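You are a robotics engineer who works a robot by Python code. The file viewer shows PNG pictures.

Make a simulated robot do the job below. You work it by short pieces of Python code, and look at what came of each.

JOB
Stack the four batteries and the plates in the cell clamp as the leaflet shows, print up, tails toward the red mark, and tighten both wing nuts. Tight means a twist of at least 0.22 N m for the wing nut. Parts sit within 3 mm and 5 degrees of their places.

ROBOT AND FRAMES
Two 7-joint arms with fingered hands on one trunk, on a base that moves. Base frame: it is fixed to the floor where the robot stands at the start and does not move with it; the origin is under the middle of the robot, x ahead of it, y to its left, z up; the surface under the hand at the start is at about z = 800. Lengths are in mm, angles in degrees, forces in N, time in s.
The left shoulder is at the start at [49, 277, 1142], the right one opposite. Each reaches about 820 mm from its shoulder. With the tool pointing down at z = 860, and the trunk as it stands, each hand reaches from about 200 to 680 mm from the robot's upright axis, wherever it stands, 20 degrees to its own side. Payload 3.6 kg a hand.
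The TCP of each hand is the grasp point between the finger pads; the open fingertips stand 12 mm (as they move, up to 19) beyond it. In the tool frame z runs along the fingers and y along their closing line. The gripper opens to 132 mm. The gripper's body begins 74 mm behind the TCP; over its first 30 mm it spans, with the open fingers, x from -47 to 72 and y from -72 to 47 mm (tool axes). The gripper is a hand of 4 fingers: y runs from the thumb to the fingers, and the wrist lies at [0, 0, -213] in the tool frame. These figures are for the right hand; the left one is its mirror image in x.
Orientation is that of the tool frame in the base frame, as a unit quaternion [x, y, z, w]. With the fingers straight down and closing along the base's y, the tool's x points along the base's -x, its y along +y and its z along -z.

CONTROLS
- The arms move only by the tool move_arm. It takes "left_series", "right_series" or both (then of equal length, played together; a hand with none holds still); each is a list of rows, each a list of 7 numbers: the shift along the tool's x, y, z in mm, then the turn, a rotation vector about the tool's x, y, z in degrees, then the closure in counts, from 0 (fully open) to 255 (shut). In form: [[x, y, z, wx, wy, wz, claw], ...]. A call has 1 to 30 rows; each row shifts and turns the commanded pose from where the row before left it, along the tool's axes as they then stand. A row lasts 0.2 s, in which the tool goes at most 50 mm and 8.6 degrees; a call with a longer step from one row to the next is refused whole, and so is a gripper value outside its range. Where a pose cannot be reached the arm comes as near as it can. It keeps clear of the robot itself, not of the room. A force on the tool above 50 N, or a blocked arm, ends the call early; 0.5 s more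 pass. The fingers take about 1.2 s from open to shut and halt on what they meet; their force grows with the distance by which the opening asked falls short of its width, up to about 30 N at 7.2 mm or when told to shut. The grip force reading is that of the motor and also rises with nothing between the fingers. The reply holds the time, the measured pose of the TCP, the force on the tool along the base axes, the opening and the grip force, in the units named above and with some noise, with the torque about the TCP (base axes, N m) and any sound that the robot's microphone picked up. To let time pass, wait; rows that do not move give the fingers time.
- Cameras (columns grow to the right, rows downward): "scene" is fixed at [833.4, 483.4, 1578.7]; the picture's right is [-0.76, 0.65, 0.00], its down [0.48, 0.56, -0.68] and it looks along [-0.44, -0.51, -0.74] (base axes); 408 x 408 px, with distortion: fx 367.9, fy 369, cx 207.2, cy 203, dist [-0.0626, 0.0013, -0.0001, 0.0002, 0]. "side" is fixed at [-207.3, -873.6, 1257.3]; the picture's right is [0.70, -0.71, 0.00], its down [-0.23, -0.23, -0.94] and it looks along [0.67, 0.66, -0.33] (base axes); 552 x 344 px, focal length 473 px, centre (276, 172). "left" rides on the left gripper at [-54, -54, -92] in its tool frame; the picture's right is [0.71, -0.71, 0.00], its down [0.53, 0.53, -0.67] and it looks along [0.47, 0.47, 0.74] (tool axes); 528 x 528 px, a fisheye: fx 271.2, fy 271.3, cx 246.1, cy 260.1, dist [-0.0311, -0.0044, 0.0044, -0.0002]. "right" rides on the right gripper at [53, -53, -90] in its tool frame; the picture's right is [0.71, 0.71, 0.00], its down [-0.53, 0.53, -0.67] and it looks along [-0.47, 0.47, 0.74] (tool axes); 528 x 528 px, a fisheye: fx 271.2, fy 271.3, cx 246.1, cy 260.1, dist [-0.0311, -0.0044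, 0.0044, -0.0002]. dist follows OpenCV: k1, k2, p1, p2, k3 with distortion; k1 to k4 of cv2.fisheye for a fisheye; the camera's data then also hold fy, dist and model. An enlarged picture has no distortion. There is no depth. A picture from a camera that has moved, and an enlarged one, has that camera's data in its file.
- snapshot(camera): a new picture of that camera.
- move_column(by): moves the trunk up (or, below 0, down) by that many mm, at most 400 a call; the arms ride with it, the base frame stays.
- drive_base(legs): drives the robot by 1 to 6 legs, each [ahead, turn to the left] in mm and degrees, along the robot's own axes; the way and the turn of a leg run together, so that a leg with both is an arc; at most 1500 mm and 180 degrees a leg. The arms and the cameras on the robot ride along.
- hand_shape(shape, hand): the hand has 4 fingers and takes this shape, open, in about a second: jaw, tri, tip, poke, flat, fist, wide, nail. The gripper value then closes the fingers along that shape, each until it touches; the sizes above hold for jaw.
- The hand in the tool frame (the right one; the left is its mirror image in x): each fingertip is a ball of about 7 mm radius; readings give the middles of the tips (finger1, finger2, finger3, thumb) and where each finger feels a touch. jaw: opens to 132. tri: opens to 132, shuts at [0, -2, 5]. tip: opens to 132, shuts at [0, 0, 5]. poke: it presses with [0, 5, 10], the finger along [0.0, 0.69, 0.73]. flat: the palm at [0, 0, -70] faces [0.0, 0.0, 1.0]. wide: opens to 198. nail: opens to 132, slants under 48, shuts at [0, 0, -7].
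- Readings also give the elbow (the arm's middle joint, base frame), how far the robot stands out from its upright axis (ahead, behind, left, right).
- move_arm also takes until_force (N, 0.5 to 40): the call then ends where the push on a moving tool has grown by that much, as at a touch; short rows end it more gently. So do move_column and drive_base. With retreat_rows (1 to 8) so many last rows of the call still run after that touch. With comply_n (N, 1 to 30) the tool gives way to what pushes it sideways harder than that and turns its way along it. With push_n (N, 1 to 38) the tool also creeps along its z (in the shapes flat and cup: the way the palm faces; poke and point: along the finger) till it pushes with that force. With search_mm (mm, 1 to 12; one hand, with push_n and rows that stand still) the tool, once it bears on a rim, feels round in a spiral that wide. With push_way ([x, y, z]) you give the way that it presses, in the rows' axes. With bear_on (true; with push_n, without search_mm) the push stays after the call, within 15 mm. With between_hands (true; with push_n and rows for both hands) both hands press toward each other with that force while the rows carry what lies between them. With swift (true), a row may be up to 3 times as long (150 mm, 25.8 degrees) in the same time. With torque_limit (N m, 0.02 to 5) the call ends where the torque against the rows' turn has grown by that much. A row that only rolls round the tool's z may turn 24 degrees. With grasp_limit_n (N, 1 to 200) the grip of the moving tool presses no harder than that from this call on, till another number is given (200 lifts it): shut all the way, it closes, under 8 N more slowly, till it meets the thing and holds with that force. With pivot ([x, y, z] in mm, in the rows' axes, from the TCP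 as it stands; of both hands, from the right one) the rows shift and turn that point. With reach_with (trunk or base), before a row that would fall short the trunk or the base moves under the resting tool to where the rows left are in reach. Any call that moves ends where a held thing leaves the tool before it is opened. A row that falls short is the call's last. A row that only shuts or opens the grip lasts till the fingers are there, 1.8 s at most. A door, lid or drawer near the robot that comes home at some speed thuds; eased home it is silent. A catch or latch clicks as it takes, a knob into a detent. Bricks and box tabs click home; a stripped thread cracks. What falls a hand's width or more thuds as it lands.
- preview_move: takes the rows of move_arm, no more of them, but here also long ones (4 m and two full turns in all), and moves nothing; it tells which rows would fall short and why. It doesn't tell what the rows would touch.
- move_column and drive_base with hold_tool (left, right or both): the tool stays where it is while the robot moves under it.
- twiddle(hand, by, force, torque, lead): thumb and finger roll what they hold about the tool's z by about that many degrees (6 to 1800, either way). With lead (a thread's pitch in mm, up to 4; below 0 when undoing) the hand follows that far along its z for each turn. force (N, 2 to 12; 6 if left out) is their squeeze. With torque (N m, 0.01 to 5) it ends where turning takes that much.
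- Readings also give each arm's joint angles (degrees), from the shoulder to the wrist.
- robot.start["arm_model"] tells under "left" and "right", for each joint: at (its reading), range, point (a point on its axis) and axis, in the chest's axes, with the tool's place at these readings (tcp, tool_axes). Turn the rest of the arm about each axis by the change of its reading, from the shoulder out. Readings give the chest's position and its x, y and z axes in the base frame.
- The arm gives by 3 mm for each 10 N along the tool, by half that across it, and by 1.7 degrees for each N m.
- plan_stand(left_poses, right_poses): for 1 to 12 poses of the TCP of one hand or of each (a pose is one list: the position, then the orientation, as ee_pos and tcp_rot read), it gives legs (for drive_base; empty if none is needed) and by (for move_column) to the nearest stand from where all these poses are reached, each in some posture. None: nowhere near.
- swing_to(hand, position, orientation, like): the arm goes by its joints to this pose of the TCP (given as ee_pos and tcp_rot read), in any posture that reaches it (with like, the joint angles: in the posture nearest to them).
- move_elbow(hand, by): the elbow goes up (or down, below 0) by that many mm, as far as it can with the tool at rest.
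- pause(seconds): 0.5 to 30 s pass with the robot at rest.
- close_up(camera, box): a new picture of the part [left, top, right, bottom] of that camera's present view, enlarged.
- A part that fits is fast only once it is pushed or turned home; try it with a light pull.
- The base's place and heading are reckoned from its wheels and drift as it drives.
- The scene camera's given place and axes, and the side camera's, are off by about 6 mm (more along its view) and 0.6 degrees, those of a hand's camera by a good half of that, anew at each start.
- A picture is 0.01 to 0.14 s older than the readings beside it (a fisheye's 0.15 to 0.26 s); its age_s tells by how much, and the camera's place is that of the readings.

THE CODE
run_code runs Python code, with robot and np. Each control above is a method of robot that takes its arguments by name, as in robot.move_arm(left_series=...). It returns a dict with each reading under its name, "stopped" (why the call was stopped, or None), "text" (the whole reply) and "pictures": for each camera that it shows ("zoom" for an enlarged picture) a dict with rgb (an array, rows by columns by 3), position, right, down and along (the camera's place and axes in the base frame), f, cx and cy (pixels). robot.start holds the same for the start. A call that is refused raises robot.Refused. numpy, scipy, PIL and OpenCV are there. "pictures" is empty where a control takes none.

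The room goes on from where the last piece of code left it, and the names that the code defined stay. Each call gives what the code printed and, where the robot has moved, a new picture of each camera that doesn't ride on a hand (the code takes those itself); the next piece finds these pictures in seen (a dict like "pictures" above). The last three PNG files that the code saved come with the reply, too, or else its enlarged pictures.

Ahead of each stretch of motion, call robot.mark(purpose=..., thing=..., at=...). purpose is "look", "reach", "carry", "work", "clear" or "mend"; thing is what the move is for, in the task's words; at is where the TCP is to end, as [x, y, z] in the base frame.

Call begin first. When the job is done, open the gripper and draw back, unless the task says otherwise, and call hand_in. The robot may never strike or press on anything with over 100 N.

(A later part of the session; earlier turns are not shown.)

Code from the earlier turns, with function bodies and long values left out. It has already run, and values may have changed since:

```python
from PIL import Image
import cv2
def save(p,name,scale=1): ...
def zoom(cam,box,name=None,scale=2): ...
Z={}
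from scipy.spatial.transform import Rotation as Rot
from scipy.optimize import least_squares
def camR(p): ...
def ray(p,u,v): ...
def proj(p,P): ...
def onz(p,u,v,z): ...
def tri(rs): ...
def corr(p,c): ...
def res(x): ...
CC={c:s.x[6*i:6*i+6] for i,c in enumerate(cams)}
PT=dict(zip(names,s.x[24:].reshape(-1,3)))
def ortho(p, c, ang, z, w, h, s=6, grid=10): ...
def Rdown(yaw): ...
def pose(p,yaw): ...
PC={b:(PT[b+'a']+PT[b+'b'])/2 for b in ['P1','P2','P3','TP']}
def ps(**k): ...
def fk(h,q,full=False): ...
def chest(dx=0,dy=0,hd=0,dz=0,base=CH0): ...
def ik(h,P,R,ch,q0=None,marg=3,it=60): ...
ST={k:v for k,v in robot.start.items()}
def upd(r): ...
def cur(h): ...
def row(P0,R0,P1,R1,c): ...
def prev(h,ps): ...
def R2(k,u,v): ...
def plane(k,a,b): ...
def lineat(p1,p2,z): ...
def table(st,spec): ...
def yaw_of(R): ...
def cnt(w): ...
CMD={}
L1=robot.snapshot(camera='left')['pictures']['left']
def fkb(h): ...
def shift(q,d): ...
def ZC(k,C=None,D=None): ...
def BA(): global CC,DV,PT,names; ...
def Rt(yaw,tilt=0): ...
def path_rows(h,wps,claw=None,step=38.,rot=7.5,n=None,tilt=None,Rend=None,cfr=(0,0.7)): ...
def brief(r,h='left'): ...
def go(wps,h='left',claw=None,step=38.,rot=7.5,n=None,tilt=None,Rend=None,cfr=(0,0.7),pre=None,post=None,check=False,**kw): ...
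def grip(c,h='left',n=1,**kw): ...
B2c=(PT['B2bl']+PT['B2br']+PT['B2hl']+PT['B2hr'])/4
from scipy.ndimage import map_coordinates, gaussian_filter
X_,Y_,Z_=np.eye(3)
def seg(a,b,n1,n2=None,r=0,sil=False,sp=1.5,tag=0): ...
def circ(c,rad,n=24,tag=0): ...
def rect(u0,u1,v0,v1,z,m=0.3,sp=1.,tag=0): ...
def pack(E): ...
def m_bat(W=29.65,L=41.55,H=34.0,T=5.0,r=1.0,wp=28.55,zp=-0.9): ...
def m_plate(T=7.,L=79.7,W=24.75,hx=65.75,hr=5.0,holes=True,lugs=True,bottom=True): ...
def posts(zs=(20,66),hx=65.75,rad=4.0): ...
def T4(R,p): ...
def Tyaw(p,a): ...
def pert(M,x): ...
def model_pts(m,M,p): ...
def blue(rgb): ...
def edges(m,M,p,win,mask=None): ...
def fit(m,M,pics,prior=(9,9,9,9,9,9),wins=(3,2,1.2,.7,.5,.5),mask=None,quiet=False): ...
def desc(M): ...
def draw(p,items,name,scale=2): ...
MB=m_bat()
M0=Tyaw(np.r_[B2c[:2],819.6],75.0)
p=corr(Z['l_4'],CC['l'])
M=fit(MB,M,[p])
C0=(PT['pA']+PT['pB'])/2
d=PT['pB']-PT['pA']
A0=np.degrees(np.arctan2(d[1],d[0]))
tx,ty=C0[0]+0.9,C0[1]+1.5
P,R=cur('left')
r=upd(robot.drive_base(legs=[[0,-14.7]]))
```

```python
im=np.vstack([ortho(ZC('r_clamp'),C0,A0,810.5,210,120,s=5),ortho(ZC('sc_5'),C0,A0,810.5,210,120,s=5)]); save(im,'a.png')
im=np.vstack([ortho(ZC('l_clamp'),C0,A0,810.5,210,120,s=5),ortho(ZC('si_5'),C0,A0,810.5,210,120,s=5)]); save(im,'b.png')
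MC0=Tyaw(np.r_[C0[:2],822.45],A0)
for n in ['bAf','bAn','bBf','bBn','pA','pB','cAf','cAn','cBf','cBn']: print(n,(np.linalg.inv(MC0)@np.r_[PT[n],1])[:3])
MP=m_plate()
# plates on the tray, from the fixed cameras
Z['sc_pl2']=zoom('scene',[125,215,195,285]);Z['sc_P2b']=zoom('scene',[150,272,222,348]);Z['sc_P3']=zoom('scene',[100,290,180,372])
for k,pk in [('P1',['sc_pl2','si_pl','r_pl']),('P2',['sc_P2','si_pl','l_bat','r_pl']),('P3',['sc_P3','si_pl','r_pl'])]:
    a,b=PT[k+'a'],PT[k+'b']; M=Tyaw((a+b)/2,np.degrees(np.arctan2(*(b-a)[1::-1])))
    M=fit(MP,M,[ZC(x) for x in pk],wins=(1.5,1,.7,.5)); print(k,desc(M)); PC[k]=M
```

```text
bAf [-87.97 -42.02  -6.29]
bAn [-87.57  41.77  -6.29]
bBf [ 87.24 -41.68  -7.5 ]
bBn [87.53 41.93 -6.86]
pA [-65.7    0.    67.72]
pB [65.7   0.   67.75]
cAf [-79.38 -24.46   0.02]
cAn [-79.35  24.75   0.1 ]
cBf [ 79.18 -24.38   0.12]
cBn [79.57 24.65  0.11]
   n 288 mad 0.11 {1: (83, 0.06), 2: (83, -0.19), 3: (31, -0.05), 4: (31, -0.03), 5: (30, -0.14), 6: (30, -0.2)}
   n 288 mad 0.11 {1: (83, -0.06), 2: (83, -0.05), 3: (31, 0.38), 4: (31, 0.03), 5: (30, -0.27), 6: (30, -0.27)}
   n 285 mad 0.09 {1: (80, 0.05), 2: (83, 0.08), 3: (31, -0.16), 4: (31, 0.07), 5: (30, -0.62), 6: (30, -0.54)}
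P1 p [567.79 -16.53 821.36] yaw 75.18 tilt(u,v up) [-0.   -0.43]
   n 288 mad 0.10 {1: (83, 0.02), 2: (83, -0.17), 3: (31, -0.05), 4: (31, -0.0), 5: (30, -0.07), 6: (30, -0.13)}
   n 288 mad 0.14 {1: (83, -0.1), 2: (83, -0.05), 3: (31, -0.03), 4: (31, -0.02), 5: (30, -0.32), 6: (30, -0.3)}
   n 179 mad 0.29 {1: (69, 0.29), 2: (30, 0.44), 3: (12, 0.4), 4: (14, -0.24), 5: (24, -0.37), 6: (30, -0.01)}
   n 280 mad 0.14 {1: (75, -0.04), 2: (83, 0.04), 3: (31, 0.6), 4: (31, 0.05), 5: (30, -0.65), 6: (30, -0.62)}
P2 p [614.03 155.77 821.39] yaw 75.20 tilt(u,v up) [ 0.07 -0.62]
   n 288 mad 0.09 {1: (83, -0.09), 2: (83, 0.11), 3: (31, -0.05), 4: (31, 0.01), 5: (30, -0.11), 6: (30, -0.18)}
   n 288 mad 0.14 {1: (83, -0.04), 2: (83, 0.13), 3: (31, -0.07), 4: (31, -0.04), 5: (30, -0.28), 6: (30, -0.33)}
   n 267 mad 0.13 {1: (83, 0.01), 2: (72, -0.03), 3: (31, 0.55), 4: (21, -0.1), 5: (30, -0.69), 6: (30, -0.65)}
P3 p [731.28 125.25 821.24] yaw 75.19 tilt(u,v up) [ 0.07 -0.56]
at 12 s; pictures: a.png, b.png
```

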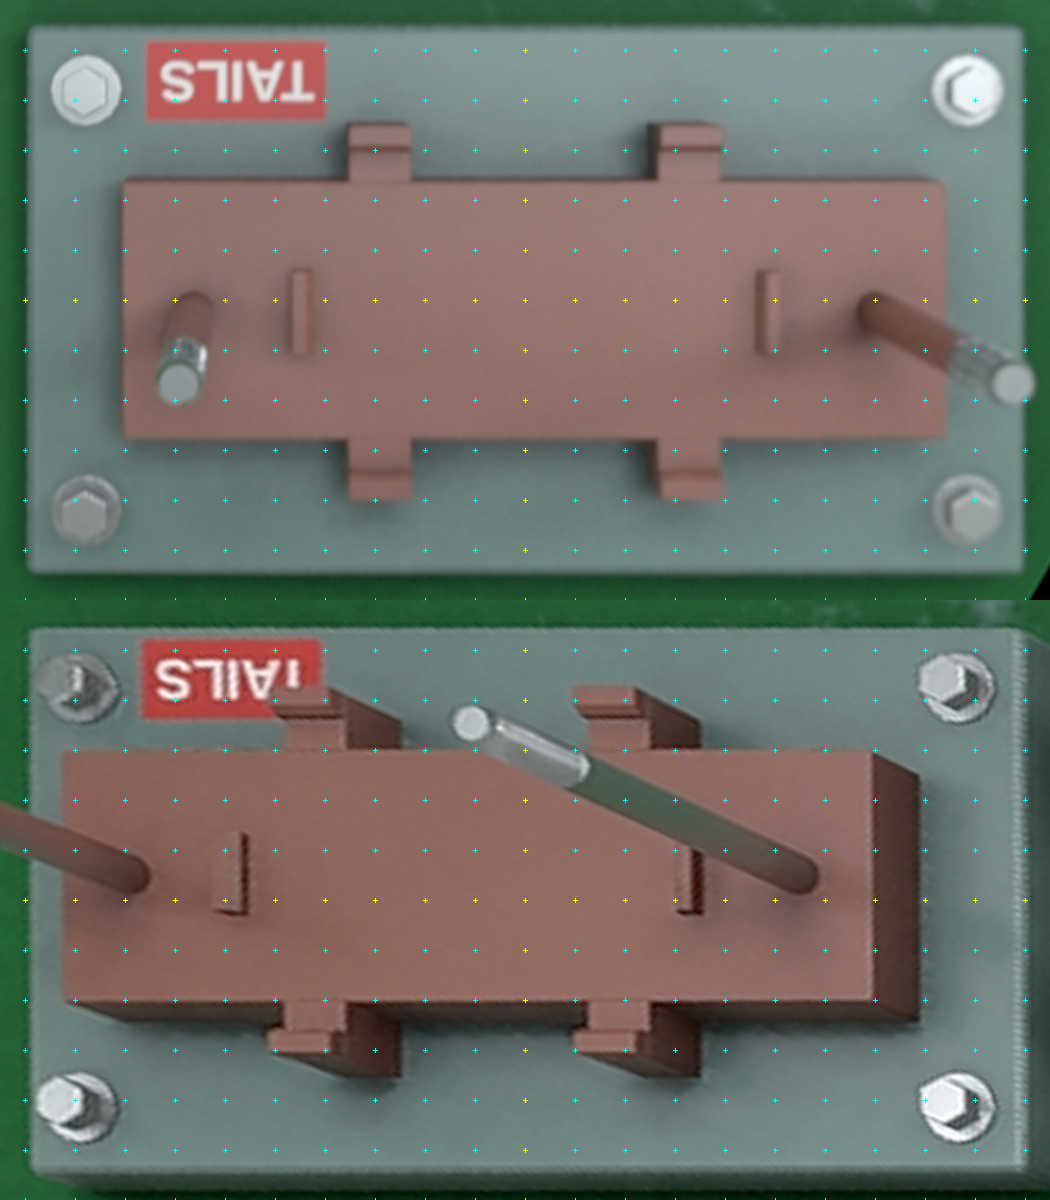

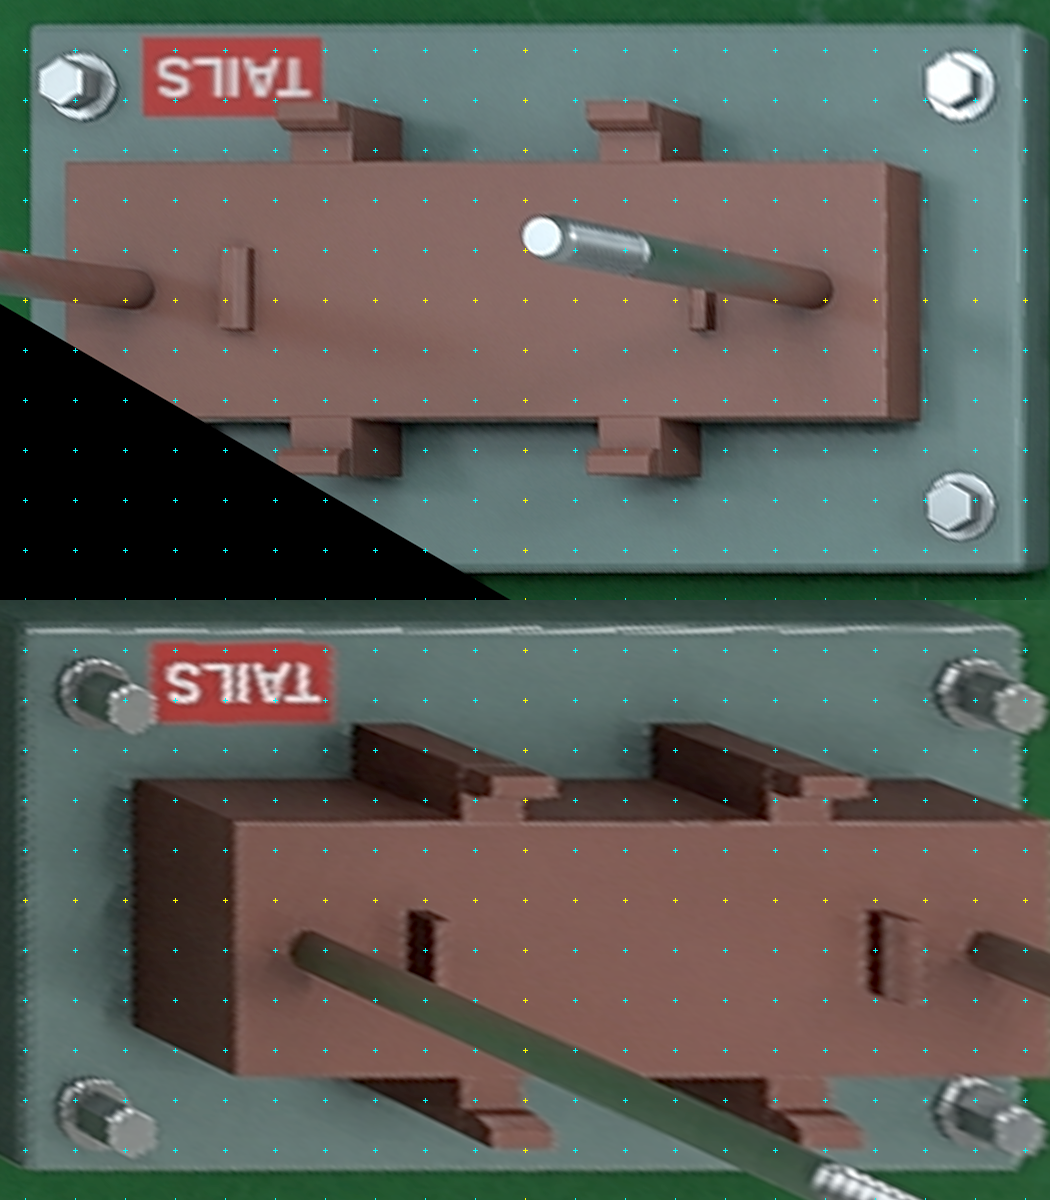

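```python
def m_clamp(plate=True,zb=-11.3,BL=99.5,BW=54.7,r=1.5,z0=6):
    E=[]
    if plate:
        for s in (1,-1):
            for a,b in [(-78,-38),(-22,22),(38,78)]: E+=seg((a,s*24.65,0),(b,s*24.65,0),Z_,s*Y_,tag=1 if s>0 else 2)
            E+=seg((s*79.5,-23.5,0),(s*79.5,23.5,0),Z_,s*X_,tag=3 if s>0 else 4)
    E+=posts((z0,46),65.72,4.0)
    for s in (1,-1):
        E+=circ((s*65.72,0,67.7),3.2,16,tag=9 if s>0 else 10)
        E+=seg((-BL+4,s*(BW-r),zb-r),(BL-4,s*(BW-r),zb-r),Z_,s*Y_,r,True,sp=3,tag=11 if s>0 else 12)
        E+=seg((s*(BL-r),-BW+4,zb-r),(s*(BL-r),BW-4,zb-r),Z_,s*X_,r,True,sp=3,tag=13 if s>0 else 14)
        for t in (1,-1): E+=circ((s*87.6,t*41.9,zb+0.8),7.0,20,tag=15)
    E+=rect(-76,-40.2,36.0,51.8,zb+0.1,sp=1.5,tag=16)
    return pack(E)
def boxocc(P,o,M,lo,hi):
    Mi=np.linalg.inv(M); a=Mi[:3,:3]@o+Mi[:3,3]; b=P@Mi[:3,:3].T+Mi[:3,3]; d=b-a
    with np.errstate(all='ignore'):
        t0=(np.array(lo)-a)/d; t1=(np.array(hi)-a)/d
    tn=np.minimum(t0,t1).max(1); tf=np.maximum(t0,t1).min(1)
    return (tn<tf)&(tn<1-0.7/np.linalg.norm(d,axis=1))&(tf>0)
CAM_T=np.array([-54.7,-57.2,-93.3])
Rcam_t=np.array([[.7071,-.7071,0],[.5265,.5265,-.6675],[.472,.472,.7446]]) 
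def tool_of(p):   # tool pose from a corrected left picture
    R=camR(p).T@RCT; return T4(R,p['position']-R@CAM_T)
_p=ZC('l_1f'); RCT=camR(corr(L1,CC['l']))@Rt(180.16,0); U_,_,V_=np.linalg.svd(RCT); RCT=U_@V_
def capocc(P,o,a,b,rad):
    out=np.zeros(len(P),bool); d=P-o; L=np.linalg.norm(d,axis=1); d=d/L[:,None]
    for s in np.linspace(0,1,max(2,int(np.linalg.norm(b-a)/3))):
        c=a+(b-a)*s-o; t=d@c; out|=(np.linalg.norm(c-d*t[:,None],axis=1)<rad)&(t<L+rad*0.5)&(t>0)
    return out
def handocc(P,p,tips=None,Tt=None):
    Tt=tool_of(p) if Tt is None else Tt; o=p['position']; out=np.zeros(len(P),bool)
    for i,(t,e) in enumerate(zip(tips or ST['left_fingertips'],[-X_,Y_,X_,-Y_])):
        t=np.array(t,float); r=t@e; rk=min(62,36+0.5*r) 
        pts=[30*e-74*Z_,rk*e+(-33-(rk-52)*0.7)*Z_,(r+3+max(0,47-r)*.4-max(0,r-50)*.35)*e+(t[2]-15)*Z_,t]
        pts=[Tt[:3,:3]@q+Tt[:3,3] for q in pts]
        for a,b in zip(pts[:-1],pts[1:]): out|=capocc(P,o,a,b,10.5)
    c=(P-o)@camR(p).T; out|=(c[:,1]>0.40*c[:,2])&(np.abs(c[:,0])<0.85*c[:,2])
    return out
def mk_mask(hand=True,boxes=(),tips=None):
    def f(P,p):
        ok=np.ones(len(P),bool)
        if hand and p.get('cam')=='l': ok&=~handocc(P,p,tips)
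        for M,lo,hi in boxes: ok&=~boxocc(P,p['position'],M,lo,hi)
        return ok
    return f
def clampboxes(M,top=0):
    b=[(M,(-79.4,-24.5,-11),(79.4,24.5,top-0.1))]
    for s in (1,-1): b.append((M,(s*30-7,-37.5,-11),(s*30+7,37.5,top+4.5)))
    return b
MC=m_clamp()
pics=[ZC(k) for k in ['sc_clamp','si_clamp','r_clamp']]+[ZC('l_clamp')]
M=fit(MC,MC0,pics,wins=(1.5,1,.7,.5),mask=mk_mask(False,clampboxes(MC0))); print(desc(M)); MC1=M
def Lc(p): q=corr(p,CC['l']); q['cam']='l'; return q
p=Lc(Z['l_6'])
Tt=tool_of(Lc(Z['l_4'])); Mb=fit(MB,Tyaw([338.52,120.65,820.3],77.77),[Lc(Z['l_4'])],quiet=True); HB=np.linalg.inv(Tt)@Mb; print('in hand before',desc(HB))
Mb=fit(MB,tool_of(p)@HB,[p],wins=(1.5,1,.7,.5)); HB2=np.linalg.inv(tool_of(p))@Mb; print('in hand now',desc(HB2)); print(desc(Mb))
draw(p,[(MB,Mb,(255,255,0)),(MC,MC1,(255,0,255))],'a.png')
# B4 before and after
M4=Tyaw(np.r_[(PT['B4bl']+PT['B4br']+PT['B4hl']+PT['B4hr'])[:2]/4,819.6],75.1)
print(desc(fit(MB,M4,[ZC('sc_bat'),ZC('si_bat')],prior=(9,9,9,.3,.3,9),wins=(2,1,.7,.5))))
Z['sc_b6']=zoom('scene',[190,210,320,340],'b.png');Z['si_b6']=zoom('side',[120,155,225,215])
print(desc(fit(MB,M4,[ZC('sc_b6'),ZC('si_b6')],prior=(9,9,9,.3,.3,9),wins=(2,1,.7,.5))))
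```

```text
n 570 mad 0.13 {1: (75, -0.12), 2: (77, 0.06), 3: (31, 0.37), 4: (27, -0.27), 7: (52, -0.25), 8: (52, -0.03), 9: (15, -0.29), 10: (16, -0.16), 11: (63, -0.12), 14: (31, -0.09), 15: (78, -0.18), 16: (53, 0.08)}
   n 538 mad 0.17 {1: (71, -0.2), 2: (64, 0.23), 3: (30, 0.11), 4: (31, 0.0), 7: (52, 0.06), 8: (52, 0.08), 9: (16, -0.13), 10: (16, -0.1), 12: (61, -0.24), 13: (12, -0.48), 15: (68, 0.04), 16: (65, 0.0)}
   n 624 mad 0.19 {1: (81, 0.04), 2: (81, 0.24), 3: (30, 0.28), 4: (31, -0.1), 7: (52, 0.13), 8: (43, 0.12), 9: (16, -0.27), 10: (16, -0.16), 12: (63, 0.25), 13: (32, 0.2), 14: (33, 0.3), 15: (80, -0.12), 16: (66, 0.11)}
   n 509 mad 0.39 {1: (77, -0.61), 2: (60, 0.03), 3: (31, 0.08), 4: (17, -0.41), 7: (52, 0.26), 8: (32, 0.43), 9: (16, -0.26), 11: (63, 0.47), 12: (35, -0.12), 14: (16, -0.09), 15: (54, -0.28), 16: (56, -0.41)}
p [ 350.17 -139.25  822.48] yaw 75.22 tilt(u,v up) [0.12 0.02]
in hand before p [0.28 1.26 2.3 ] yaw -167.58 tilt(u,v up) [2.69 0.11]
   n 161 mad 0.09 {1: (32, -0.01), 2: (30, -0.05), 3: (35, 0.03), 4: (24, -0.18), 5: (7, -0.28), 6: (33, 0.1)}
in hand now p [-0.    1.41  2.3 ] yaw -167.85 tilt(u,v up) [3.   0.35]
p [348.39 -22.01 917.83] yaw 66.14 tilt(u,v up) [0.02 0.49]
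   n 182 mad 0.14 {1: (46, 0.07), 2: (38, 0.17), 3: (35, -1.08), 4: (27, 0.07), 5: (7, -0.06), 6: (29, -0.22)}
   n 120 mad 0.06 {1: (32, 0.08), 2: (46, 0.02), 3: (35, 0.02), 5: (7, -0.2)}
p [372.24 246.42 819.69] yaw 75.16 tilt(u,v up) [0.15 0.04]
   n 182 mad 0.13 {1: (46, 0.05), 2: (38, 0.19), 3: (35, -1.21), 4: (27, 0.07), 5: (7, -0.08), 6: (29, -0.14)}
   n 121 mad 0.06 {1: (33, 0.06), 2: (46, 0.02), 3: (35, 0.04), 5: (7, -0.19)}
p [372.23 246.44 819.7 ] yaw 75.16 tilt(u,v up) [0.13 0.02]
at 12 s; pictures: a.png, b.png
```

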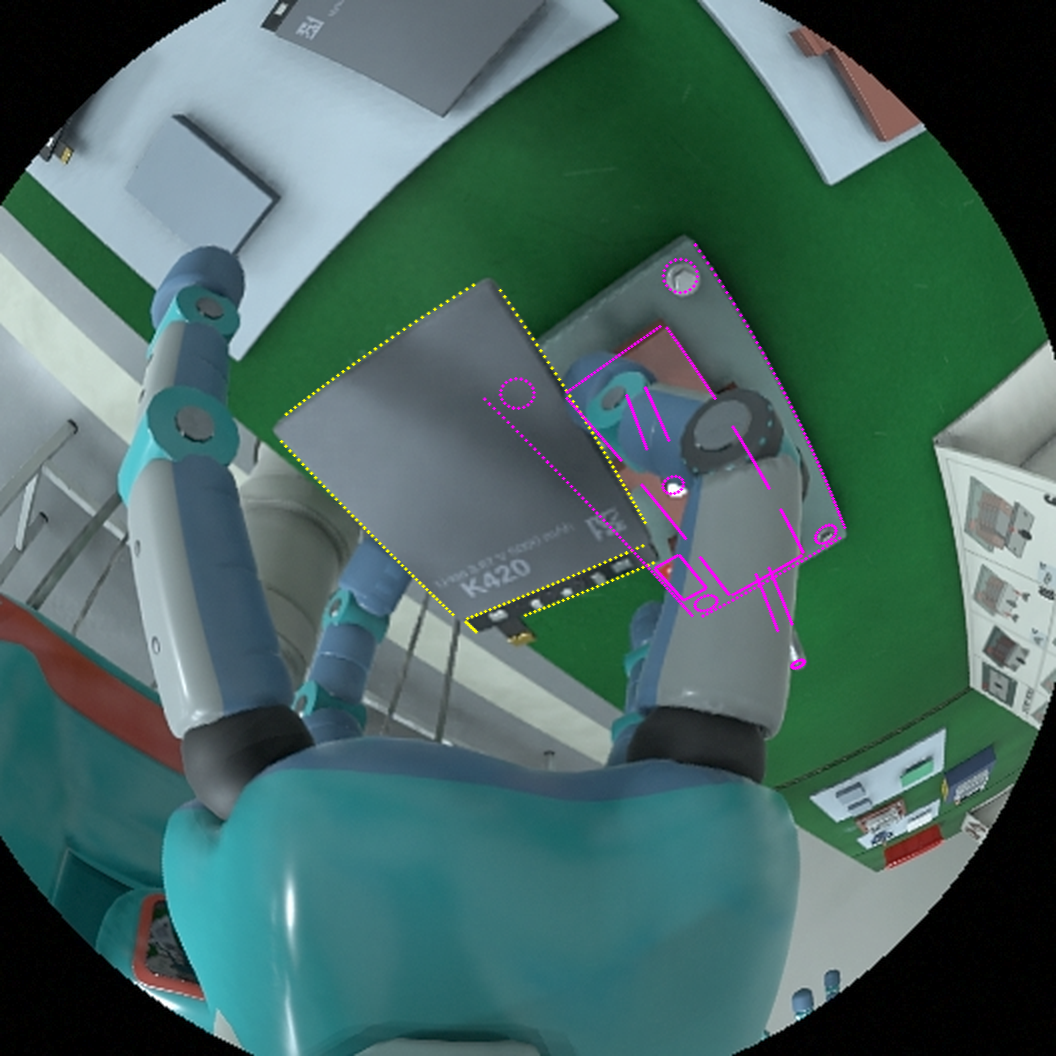

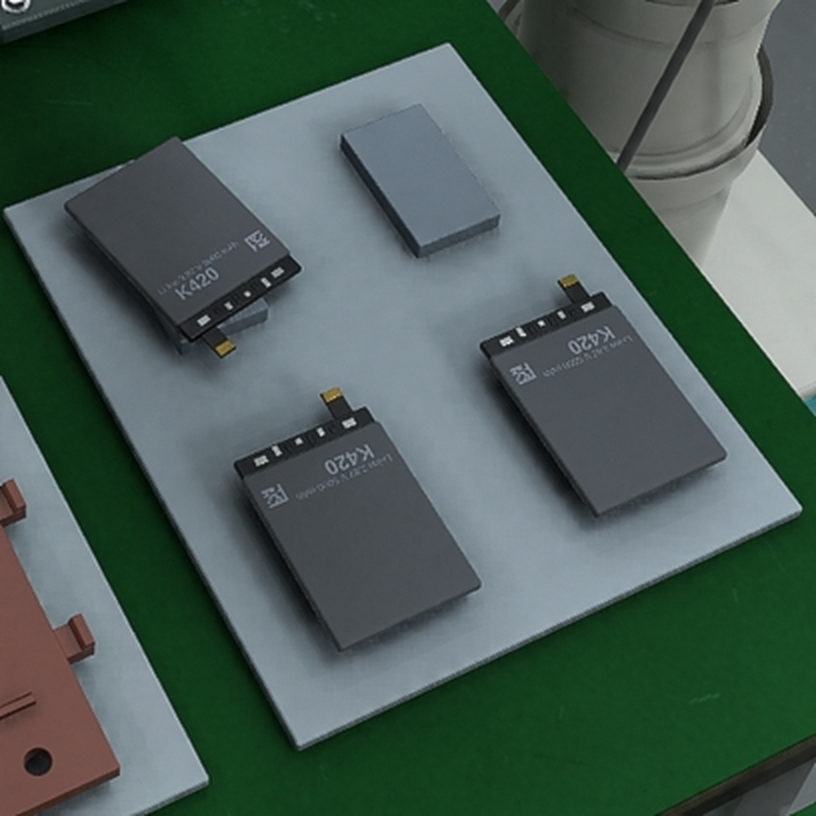

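```python
def target_tool(M,Mt,Tt):
    # tool pose (in the readings' frame) that takes the held thing from M to Mt
    T2=Mt@np.linalg.inv(M)@Tt; P,R=cur('left')
    return P+T2[:3,3]-Tt[:3,3], T2[:3,:3]@Tt[:3,:3].T@R
def near(y,ref=None):
    ref=CMD['left']['yaw'] if ref is None else ref; return y+360*round((ref-y)/360)
def Tz(z): return T4(np.eye(3),[0,0,z])
Pt,Rtg=target_tool(Mb,MC1@Tz(85),tool_of(p)); print(Pt,yaw_of(Rtg))
robot.mark(purpose='carry',thing='first battery',at=[Pt[0],Pt[1],830])
y=near(yaw_of(Rtg))
go([((Pt[0],Pt[1]+30,917),y-1),(Pt,y)],step=30,check=True)
def lpics():
    ps=[Lc(zoom('left',b)) for b in ([100,60,340,300],[220,170,460,410],[100,170,340,410])]
    return ps,Lc(robot.snapshot(camera='left')['pictures']['left'])
ps,pf=lpics()
Mb=fit(MB,tool_of(pf)@HB2,ps,wins=(1.5,1,.7,.5),mask=mk_mask()); print(desc(Mb)); print('in hand',desc(np.linalg.inv(tool_of(pf))@Mb))
batbox=lambda M:[(M,(-42.5,-30.5,-5.5),(42.5,30.5,0.5)),(M,(-56,14,-4),(-41,24,0))]
Mc=fit(MC,MC1,ps,wins=(3,2,1.5,1,.7,.5),mask=mk_mask(True,clampboxes(MC1)+batbox(Mb))); print(desc(Mc))
print('battery in clamp',desc(np.linalg.inv(Mc)@Mb))
draw(pf,[(MB,Mb,(255,255,0)),(MC,Mc,(255,0,255))],'a.png')
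Z['si_7']=zoom('side',[172,150,272,255],'b.png')
Z['sc_7']=zoom('scene',[150,120,240,220],'c.png')
```

```text
[ 352.09 -139.    908.36] 177.22710038300946
t 13.7 stopped None | left [ 350.7 -139.   910. ] yaw 177.32 tilt [0.31 2.99] F [-0.1, 0.5, -0.6] M [-0.03, -0.02, -0.03] w 57.1 gf 10.3
  q [99.0, 14.6, -82.6, 87.9, -83.5, 83.1, 104.1] tips [[-75.6, 0.3, 2.7], [1.3, 34.9, 5.0], [75.2, -0.2, 4.3], [-0.3, -34.1, 5.5]] chest [11.0, 8.0, 1122.8] base [2.1, 9.7, -14.8]
  >> left_touch: [-, [0.9, 30.8, 5.4], -, [-1.2, -30.3, 5.2]]
   n 134 mad 0.04 {1: (28, -0.01), 2: (30, 0.01), 3: (29, -0.0), 4: (18, -0.13), 6: (29, 0.07)}
   n 107 mad 0.07 {1: (5, 0.02), 2: (30, -0.0), 3: (5, 0.01), 4: (24, -0.14), 5: (7, -0.06), 6: (36, 0.07)}
   n 140 mad 0.04 {1: (30, -0.0), 2: (25, -0.04), 3: (20, 0.02), 4: (22, -0.14), 5: (7, -0.13), 6: (36, 0.05)}
p [ 348.12 -139.33  907.23] yaw 75.55 tilt(u,v up) [-0.4  -0.07]
in hand p [0.25 1.85 2.63] yaw -168.07 tilt(u,v up) [3.33 0.44]
   n 172 mad 0.04 {2: (45, 0.03), 7: (40, 0.0), 9: (4, 0.28), 10: (6, 0.13), 11: (22, -0.02), 12: (43, -0.01), 14: (3, 0.13), 15: (9, -0.42)}
   n 41 mad 0.04 {2: (20, 0.03), 10: (6, -0.51), 12: (12, -0.01), 14: (3, 0.04)}
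   n 28 mad 0.04 {2: (9, -0.01), 10: (4, 0.06), 11: (6, 0.05), 12: (6, -0.03), 14: (3, 0.01)}
p [ 352.05 -137.13  820.29] yaw 75.58 tilt(u,v up) [-0.03  2.42]
battery in clamp p [-3.15  6.93 86.72] yaw -0.05 tilt(u,v up) [-0.37 -2.49]
at 14 s; pictures: scene, side, a.png, b.png, c.png
```

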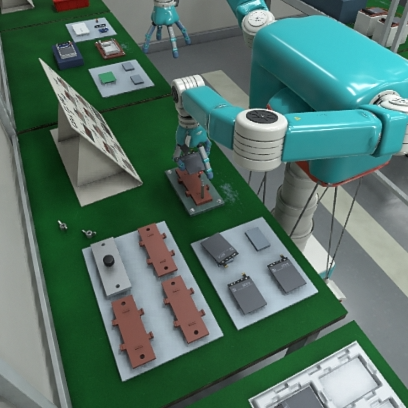

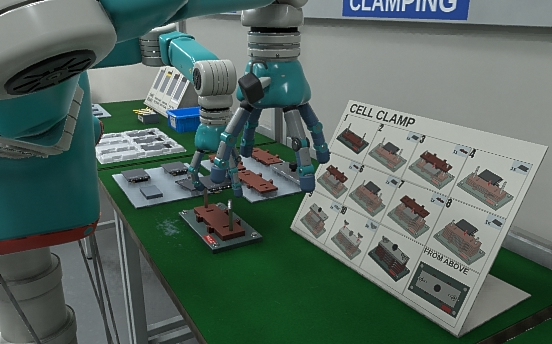

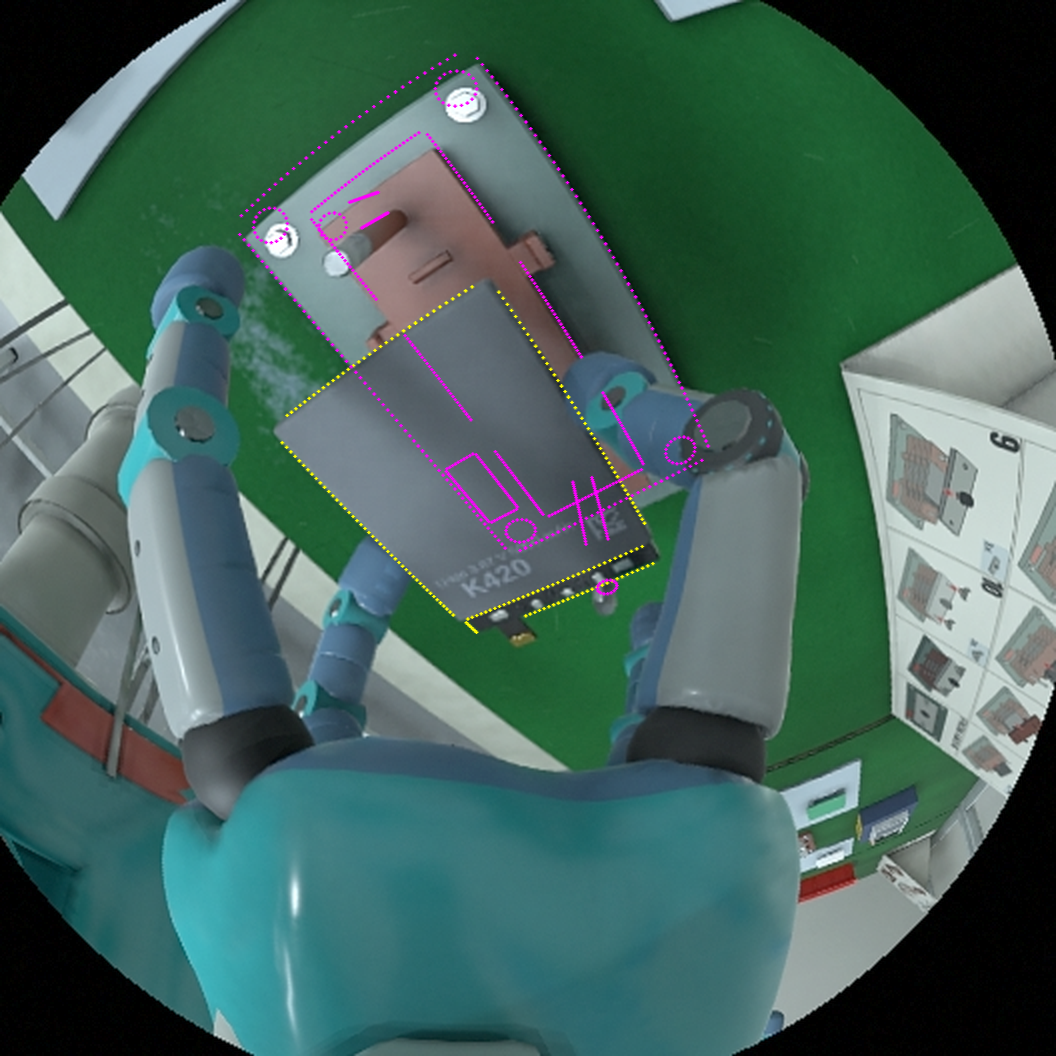

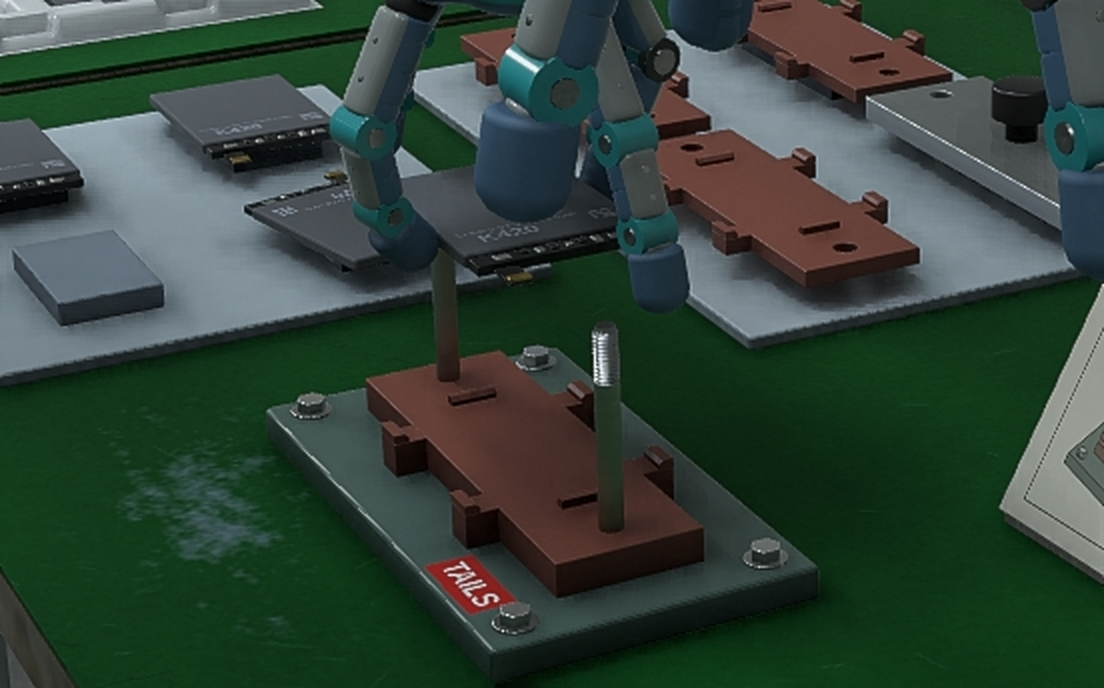

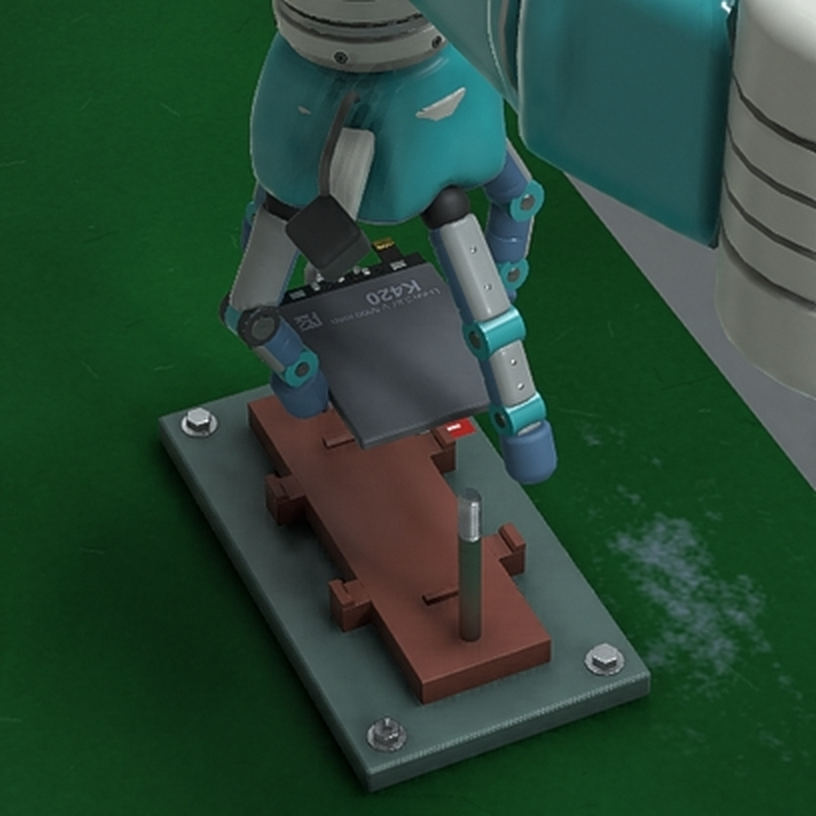

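```python
def coarse(m,M,p,mask=None,rng=8,zr=(0,),yr=(0,),st=1.):
    g=np.stack([gaussian_filter(np.sqrt(p['rgb'][...,c].astype(float)+4),1.0) for c in range(3)],-1); gy,gx=np.gradient(g,axis=(0,1))
    P,t,w,vis,v=model_pts(m,M,p); ok=vis&(((P-p['position'])@p['along'])>5)
    if mask is not None: ok&=mask(P,p)
    P=P[ok];t=t[ok]; uv=proj(p,P); d=proj(p,P+.1*t)-uv; d/=np.linalg.norm(d,axis=1)[:,None]; n=np.stack([-d[:,1],d[:,0]],1)
    best=(-1,None); h,w_=g.shape[:2]
    for ya in yr:
      Pr=(P-M[:3,3])@Rot.from_euler('z',ya,degrees=True).as_matrix().T+M[:3,3]
      for dz in zr:
        for dx in np.arange(-rng,rng+.1,st):
            for dy in np.arange(-rng,rng+.1,st):
                u=proj(p,Pr+[dx,dy,dz]); i=np.clip(u[:,1].astype(int),0,h-1); j=np.clip(u[:,0].astype(int),0,w_-1)
                s=np.minimum(np.linalg.norm(gx[i,j]*n[:,:1]+gy[i,j]*n[:,1:],axis=1),0.8).sum()
                if s>best[0]: best=(s,(dx,dy,dz,0,0,ya))
    return pert(M,np.array(best[1],float))
def lpics():
    ps=[Lc(zoom('left',b)) for b in ([100,20,300,220],[220,170,420,370],[110,120,330,340])]
    return ps,Lc(robot.snapshot(camera='left')['pictures']['left'])
ps,pf=lpics()
msk=mk_mask(True,clampboxes(MC1)+batbox(Mb))
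Mc=coarse(MC,MC1,pf,msk,zr=(-2,0,2)); print(desc(Mc))
msk=mk_mask(True,clampboxes(Mc)+batbox(Mb))
Mc=fit(MC,Mc,ps,wins=(2,1.5,1,.7,.5),mask=msk,prior=(9,9,9,.5,.5,9)); print(desc(Mc))
print('battery in clamp',desc(np.linalg.inv(Mc)@Mb))
draw(pf,[(MB,Mb,(255,255,0)),(MC,Mc,(255,0,255))],'a.png')
# cross-check with the fixed cameras
Mb_f=fit(MB,MC1@np.linalg.inv(Mc)@Mb,[ZC('si_7'),ZC('sc_7')],prior=(9,9,9,1,1,1),wins=(2,1,.7,.5)); print('fixed cams',desc(np.linalg.inv(MC1)@Mb_f))
draw(ZC('sc_7'),[(MB,Mb_f,(255,255,0)),(MC,MC1,(255,0,255))],'b.png')
```

```text
p [ 349.17 -144.25  822.48] yaw 75.22 tilt(u,v up) [0.12 0.02]
   n 283 mad 0.10 {1: (23, -0.39), 2: (29, -0.2), 3: (27, 0.26), 7: (52, -0.0), 9: (16, -0.26), 11: (20, -0.03), 12: (43, 0.09), 13: (33, -0.06), 15: (40, -0.28)}
   n 40 mad 0.16 {2: (11, 0.15), 4: (5, -0.03), 10: (15, -0.16), 12: (7, 0.0), 14: (2, -0.41)}
   n 180 mad 0.06 {1: (21, -0.3), 2: (21, -0.23), 4: (5, -0.08), 7: (44, 0.02), 9: (16, -0.25), 10: (15, -0.23), 11: (21, -0.03), 12: (21, 0.02), 14: (2, -0.39), 15: (14, -0.33)}
p [ 349.15 -144.42  822.29] yaw 75.65 tilt(u,v up) [-0.19 -0.44]
battery in clamp p [ 4.4   1.61 84.97] yaw -0.10 tilt(u,v up) [-0.21  0.37]
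   n 24 mad 0.08 {1: (10, -0.03), 3: (14, 0.01)}
   n 114 mad 0.12 {1: (8, -0.26), 2: (14, -0.03), 3: (27, 0.04), 4: (24, -0.42), 5: (7, -0.04), 6: (34, 0.1)}
fixed cams p [ 2.16  0.48 84.44] yaw 0.32 tilt(u,v up) [-0.04  0.09]
at 14 s; pictures: a.png, b.png
```

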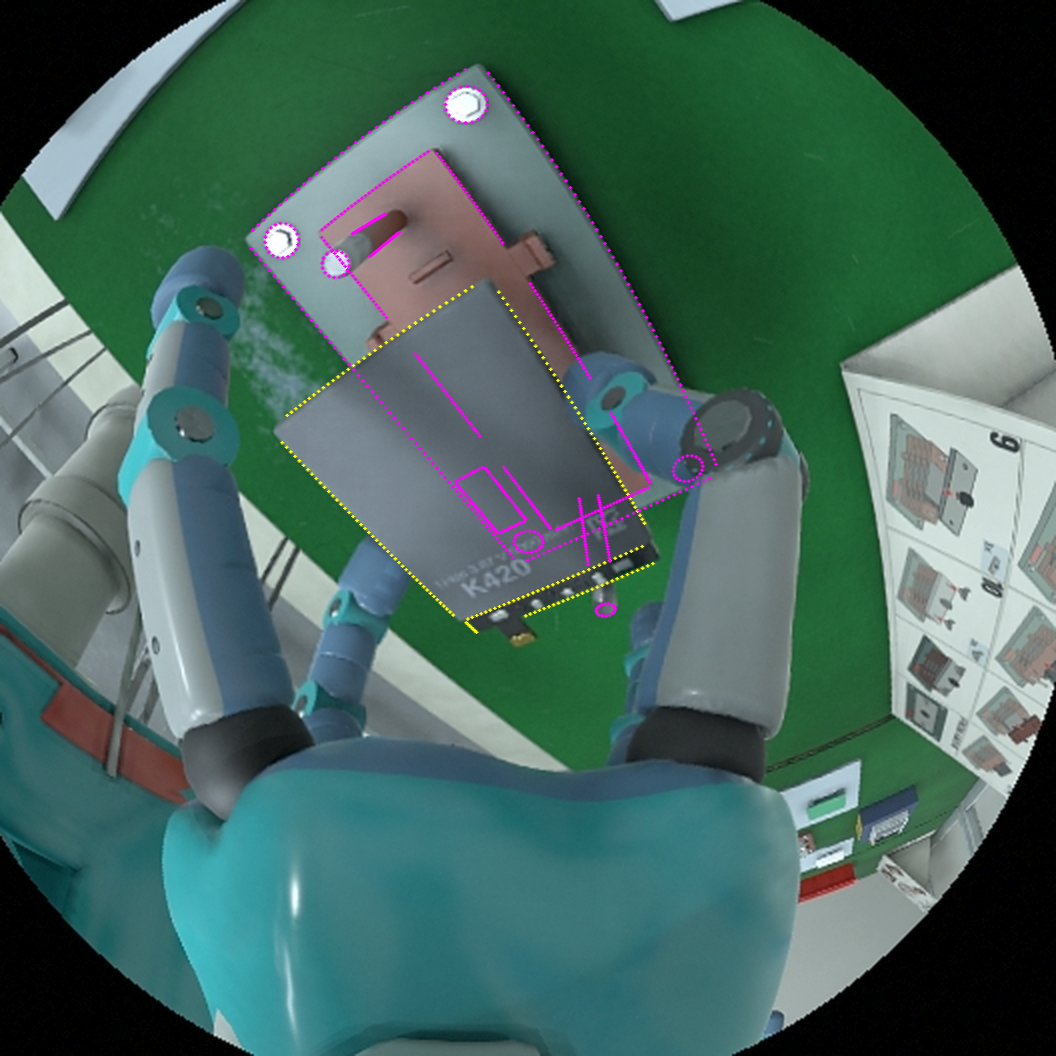

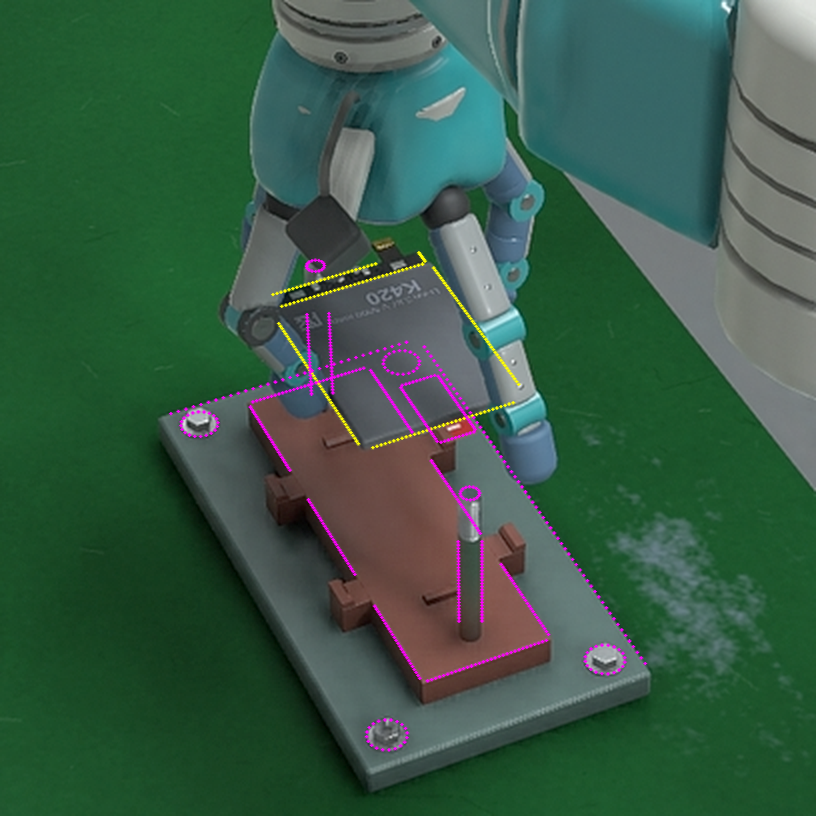

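```python
def level(M): 
    return Tyaw(M[:3,3],np.degrees(np.arctan2(M[1,0],M[0,0])))
def keep_tilt(M,Mt):
    # target with the position and heading of Mt, and the present tilt of M
    dy=np.degrees(np.arctan2(Mt[1,0],Mt[0,0])-np.arctan2(M[1,0],M[0,0]))
    return T4(Rot.from_euler('z',dy,degrees=True).as_matrix()@M[:3,:3],Mt[:3,3])
Pt,Rtg=target_tool(Mb,keep_tilt(Mb,level(Mc)@Tz(19)),tool_of(pf)); y=near(yaw_of(Rtg)); print(Pt,y)
P,R=cur('left')
robot.mark(purpose='carry',thing='first battery',at=[Pt[0],Pt[1],830])
go([((Pt[0],Pt[1],P[2]-5),y),(Pt,y)],step=6,until_force=3,check=True)
def measure(mobj,Hguess,Mc,boxes,top=0,mc=None,boxesz=([100,20,320,240],[220,190,420,390],[110,130,340,360]),co=4,name='a.png'):
    mc=mc or MC
    ps=[Lc(zoom('left',b)) for b in boxesz]; pf=Lc(robot.snapshot(camera='left')['pictures']['left']); Tt=tool_of(pf)
    Mo=fit(mobj,Tt@Hguess,ps,wins=(2,1.5,1,.7,.5),mask=mk_mask()); H=np.linalg.inv(Tt)@Mo; print('held',desc(Mo),'\nin hand',desc(H))
    Mc=coarse(mc,level(Mc),pf,mk_mask(True,clampboxes(Mc,top)+boxes(Mo)),rng=co,zr=(-1.5,0,1.5))
    Mc=fit(mc,Mc,ps,wins=(1.5,1,.7,.5),mask=mk_mask(True,clampboxes(Mc,top)+boxes(Mo)),prior=(9,9,9,.3,.3,9)); print('clamp',desc(Mc))
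    print('held in clamp',desc(np.linalg.inv(Mc)@Mo))
    draw(pf,[(mobj,Mo,(255,255,0)),(mc,Mc,(255,0,255))],name)
    return Mo,H,Mc,Tt,pf
Mb,HB,Mc,Tt,pf=measure(MB,np.linalg.inv(tool_of(pf))@Mb,Mc,batbox)
Z['si_8']=zoom('side',[180,180,268,250],'b.png')
Z['sc_8']=zoom('scene',[155,140,235,220],'c.png')
```

```text
[ 351.73 -144.09  844.06] 177.4220422889737
t 16.9 stopped None | left [ 351.5 -143.   842.7] yaw 177.32 tilt [0.39 2.91] F [-0.1, 0.8, -0.9] M [0.0, 0.04, -0.05] w 57.1 gf 10.1
  q [93.5, 10.8, -87.8, 84.2, -88.9, 77.9, 103.4] tips [[-75.6, 0.3, 2.7], [1.3, 34.9, 5.0], [75.2, -0.2, 4.3], [-0.3, -34.1, 5.5]] chest [11.1, 8.1, 1122.8] base [2.1, 9.7, -14.8]
  >> left_touch: [-, [1.0, 31.4, 4.7], -, [-0.7, -29.3, 5.1]]
   n 59 mad 0.07 {1: (7, -0.0), 2: (18, 0.06), 3: (34, 0.0)}
   n 91 mad 0.04 {1: (5, -0.3), 2: (19, -0.04), 4: (24, 0.03), 5: (7, -0.45), 6: (36, -0.02)}
   n 160 mad 0.05 {1: (28, 0.27), 2: (30, -0.01), 3: (35, 0.01), 4: (24, 0.03), 5: (7, -0.45), 6: (36, -0.01)}
held p [ 350.99 -142.94  842.93] yaw 75.32 tilt(u,v up) [2.47 0.39] 
in hand p [-0.39  0.84  0.18] yaw -167.81 tilt(u,v up) [0.56 0.01]
   n 201 mad 0.11 {1: (14, -0.13), 2: (26, -0.03), 3: (24, 0.03), 7: (34, 0.0), 9: (6, 0.32), 11: (5, -0.29), 12: (34, 0.17), 13: (33, -0.38), 15: (25, -0.26)}
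   n 93 mad 0.08 {4: (16, -0.03), 8: (44, -0.02), 11: (13, 0.06), 14: (14, -0.29), 15: (6, -0.12)}
   n 160 mad 0.06 {1: (14, -0.05), 2: (8, -0.08), 4: (16, -0.01), 7: (27, 0.02), 8: (44, -0.01), 11: (19, 0.04), 12: (12, 0.03), 14: (14, -0.27), 15: (6, -0.04)}
clamp p [ 348.09 -140.65  820.9 ] yaw 75.32 tilt(u,v up) [ 0.12 -0.31]
held in clamp p [-1.43 -3.51 22.01] yaw -0.01 tilt(u,v up) [2.35 0.69]
at 17 s; pictures: scene, side, a.png, b.png, c.png
```

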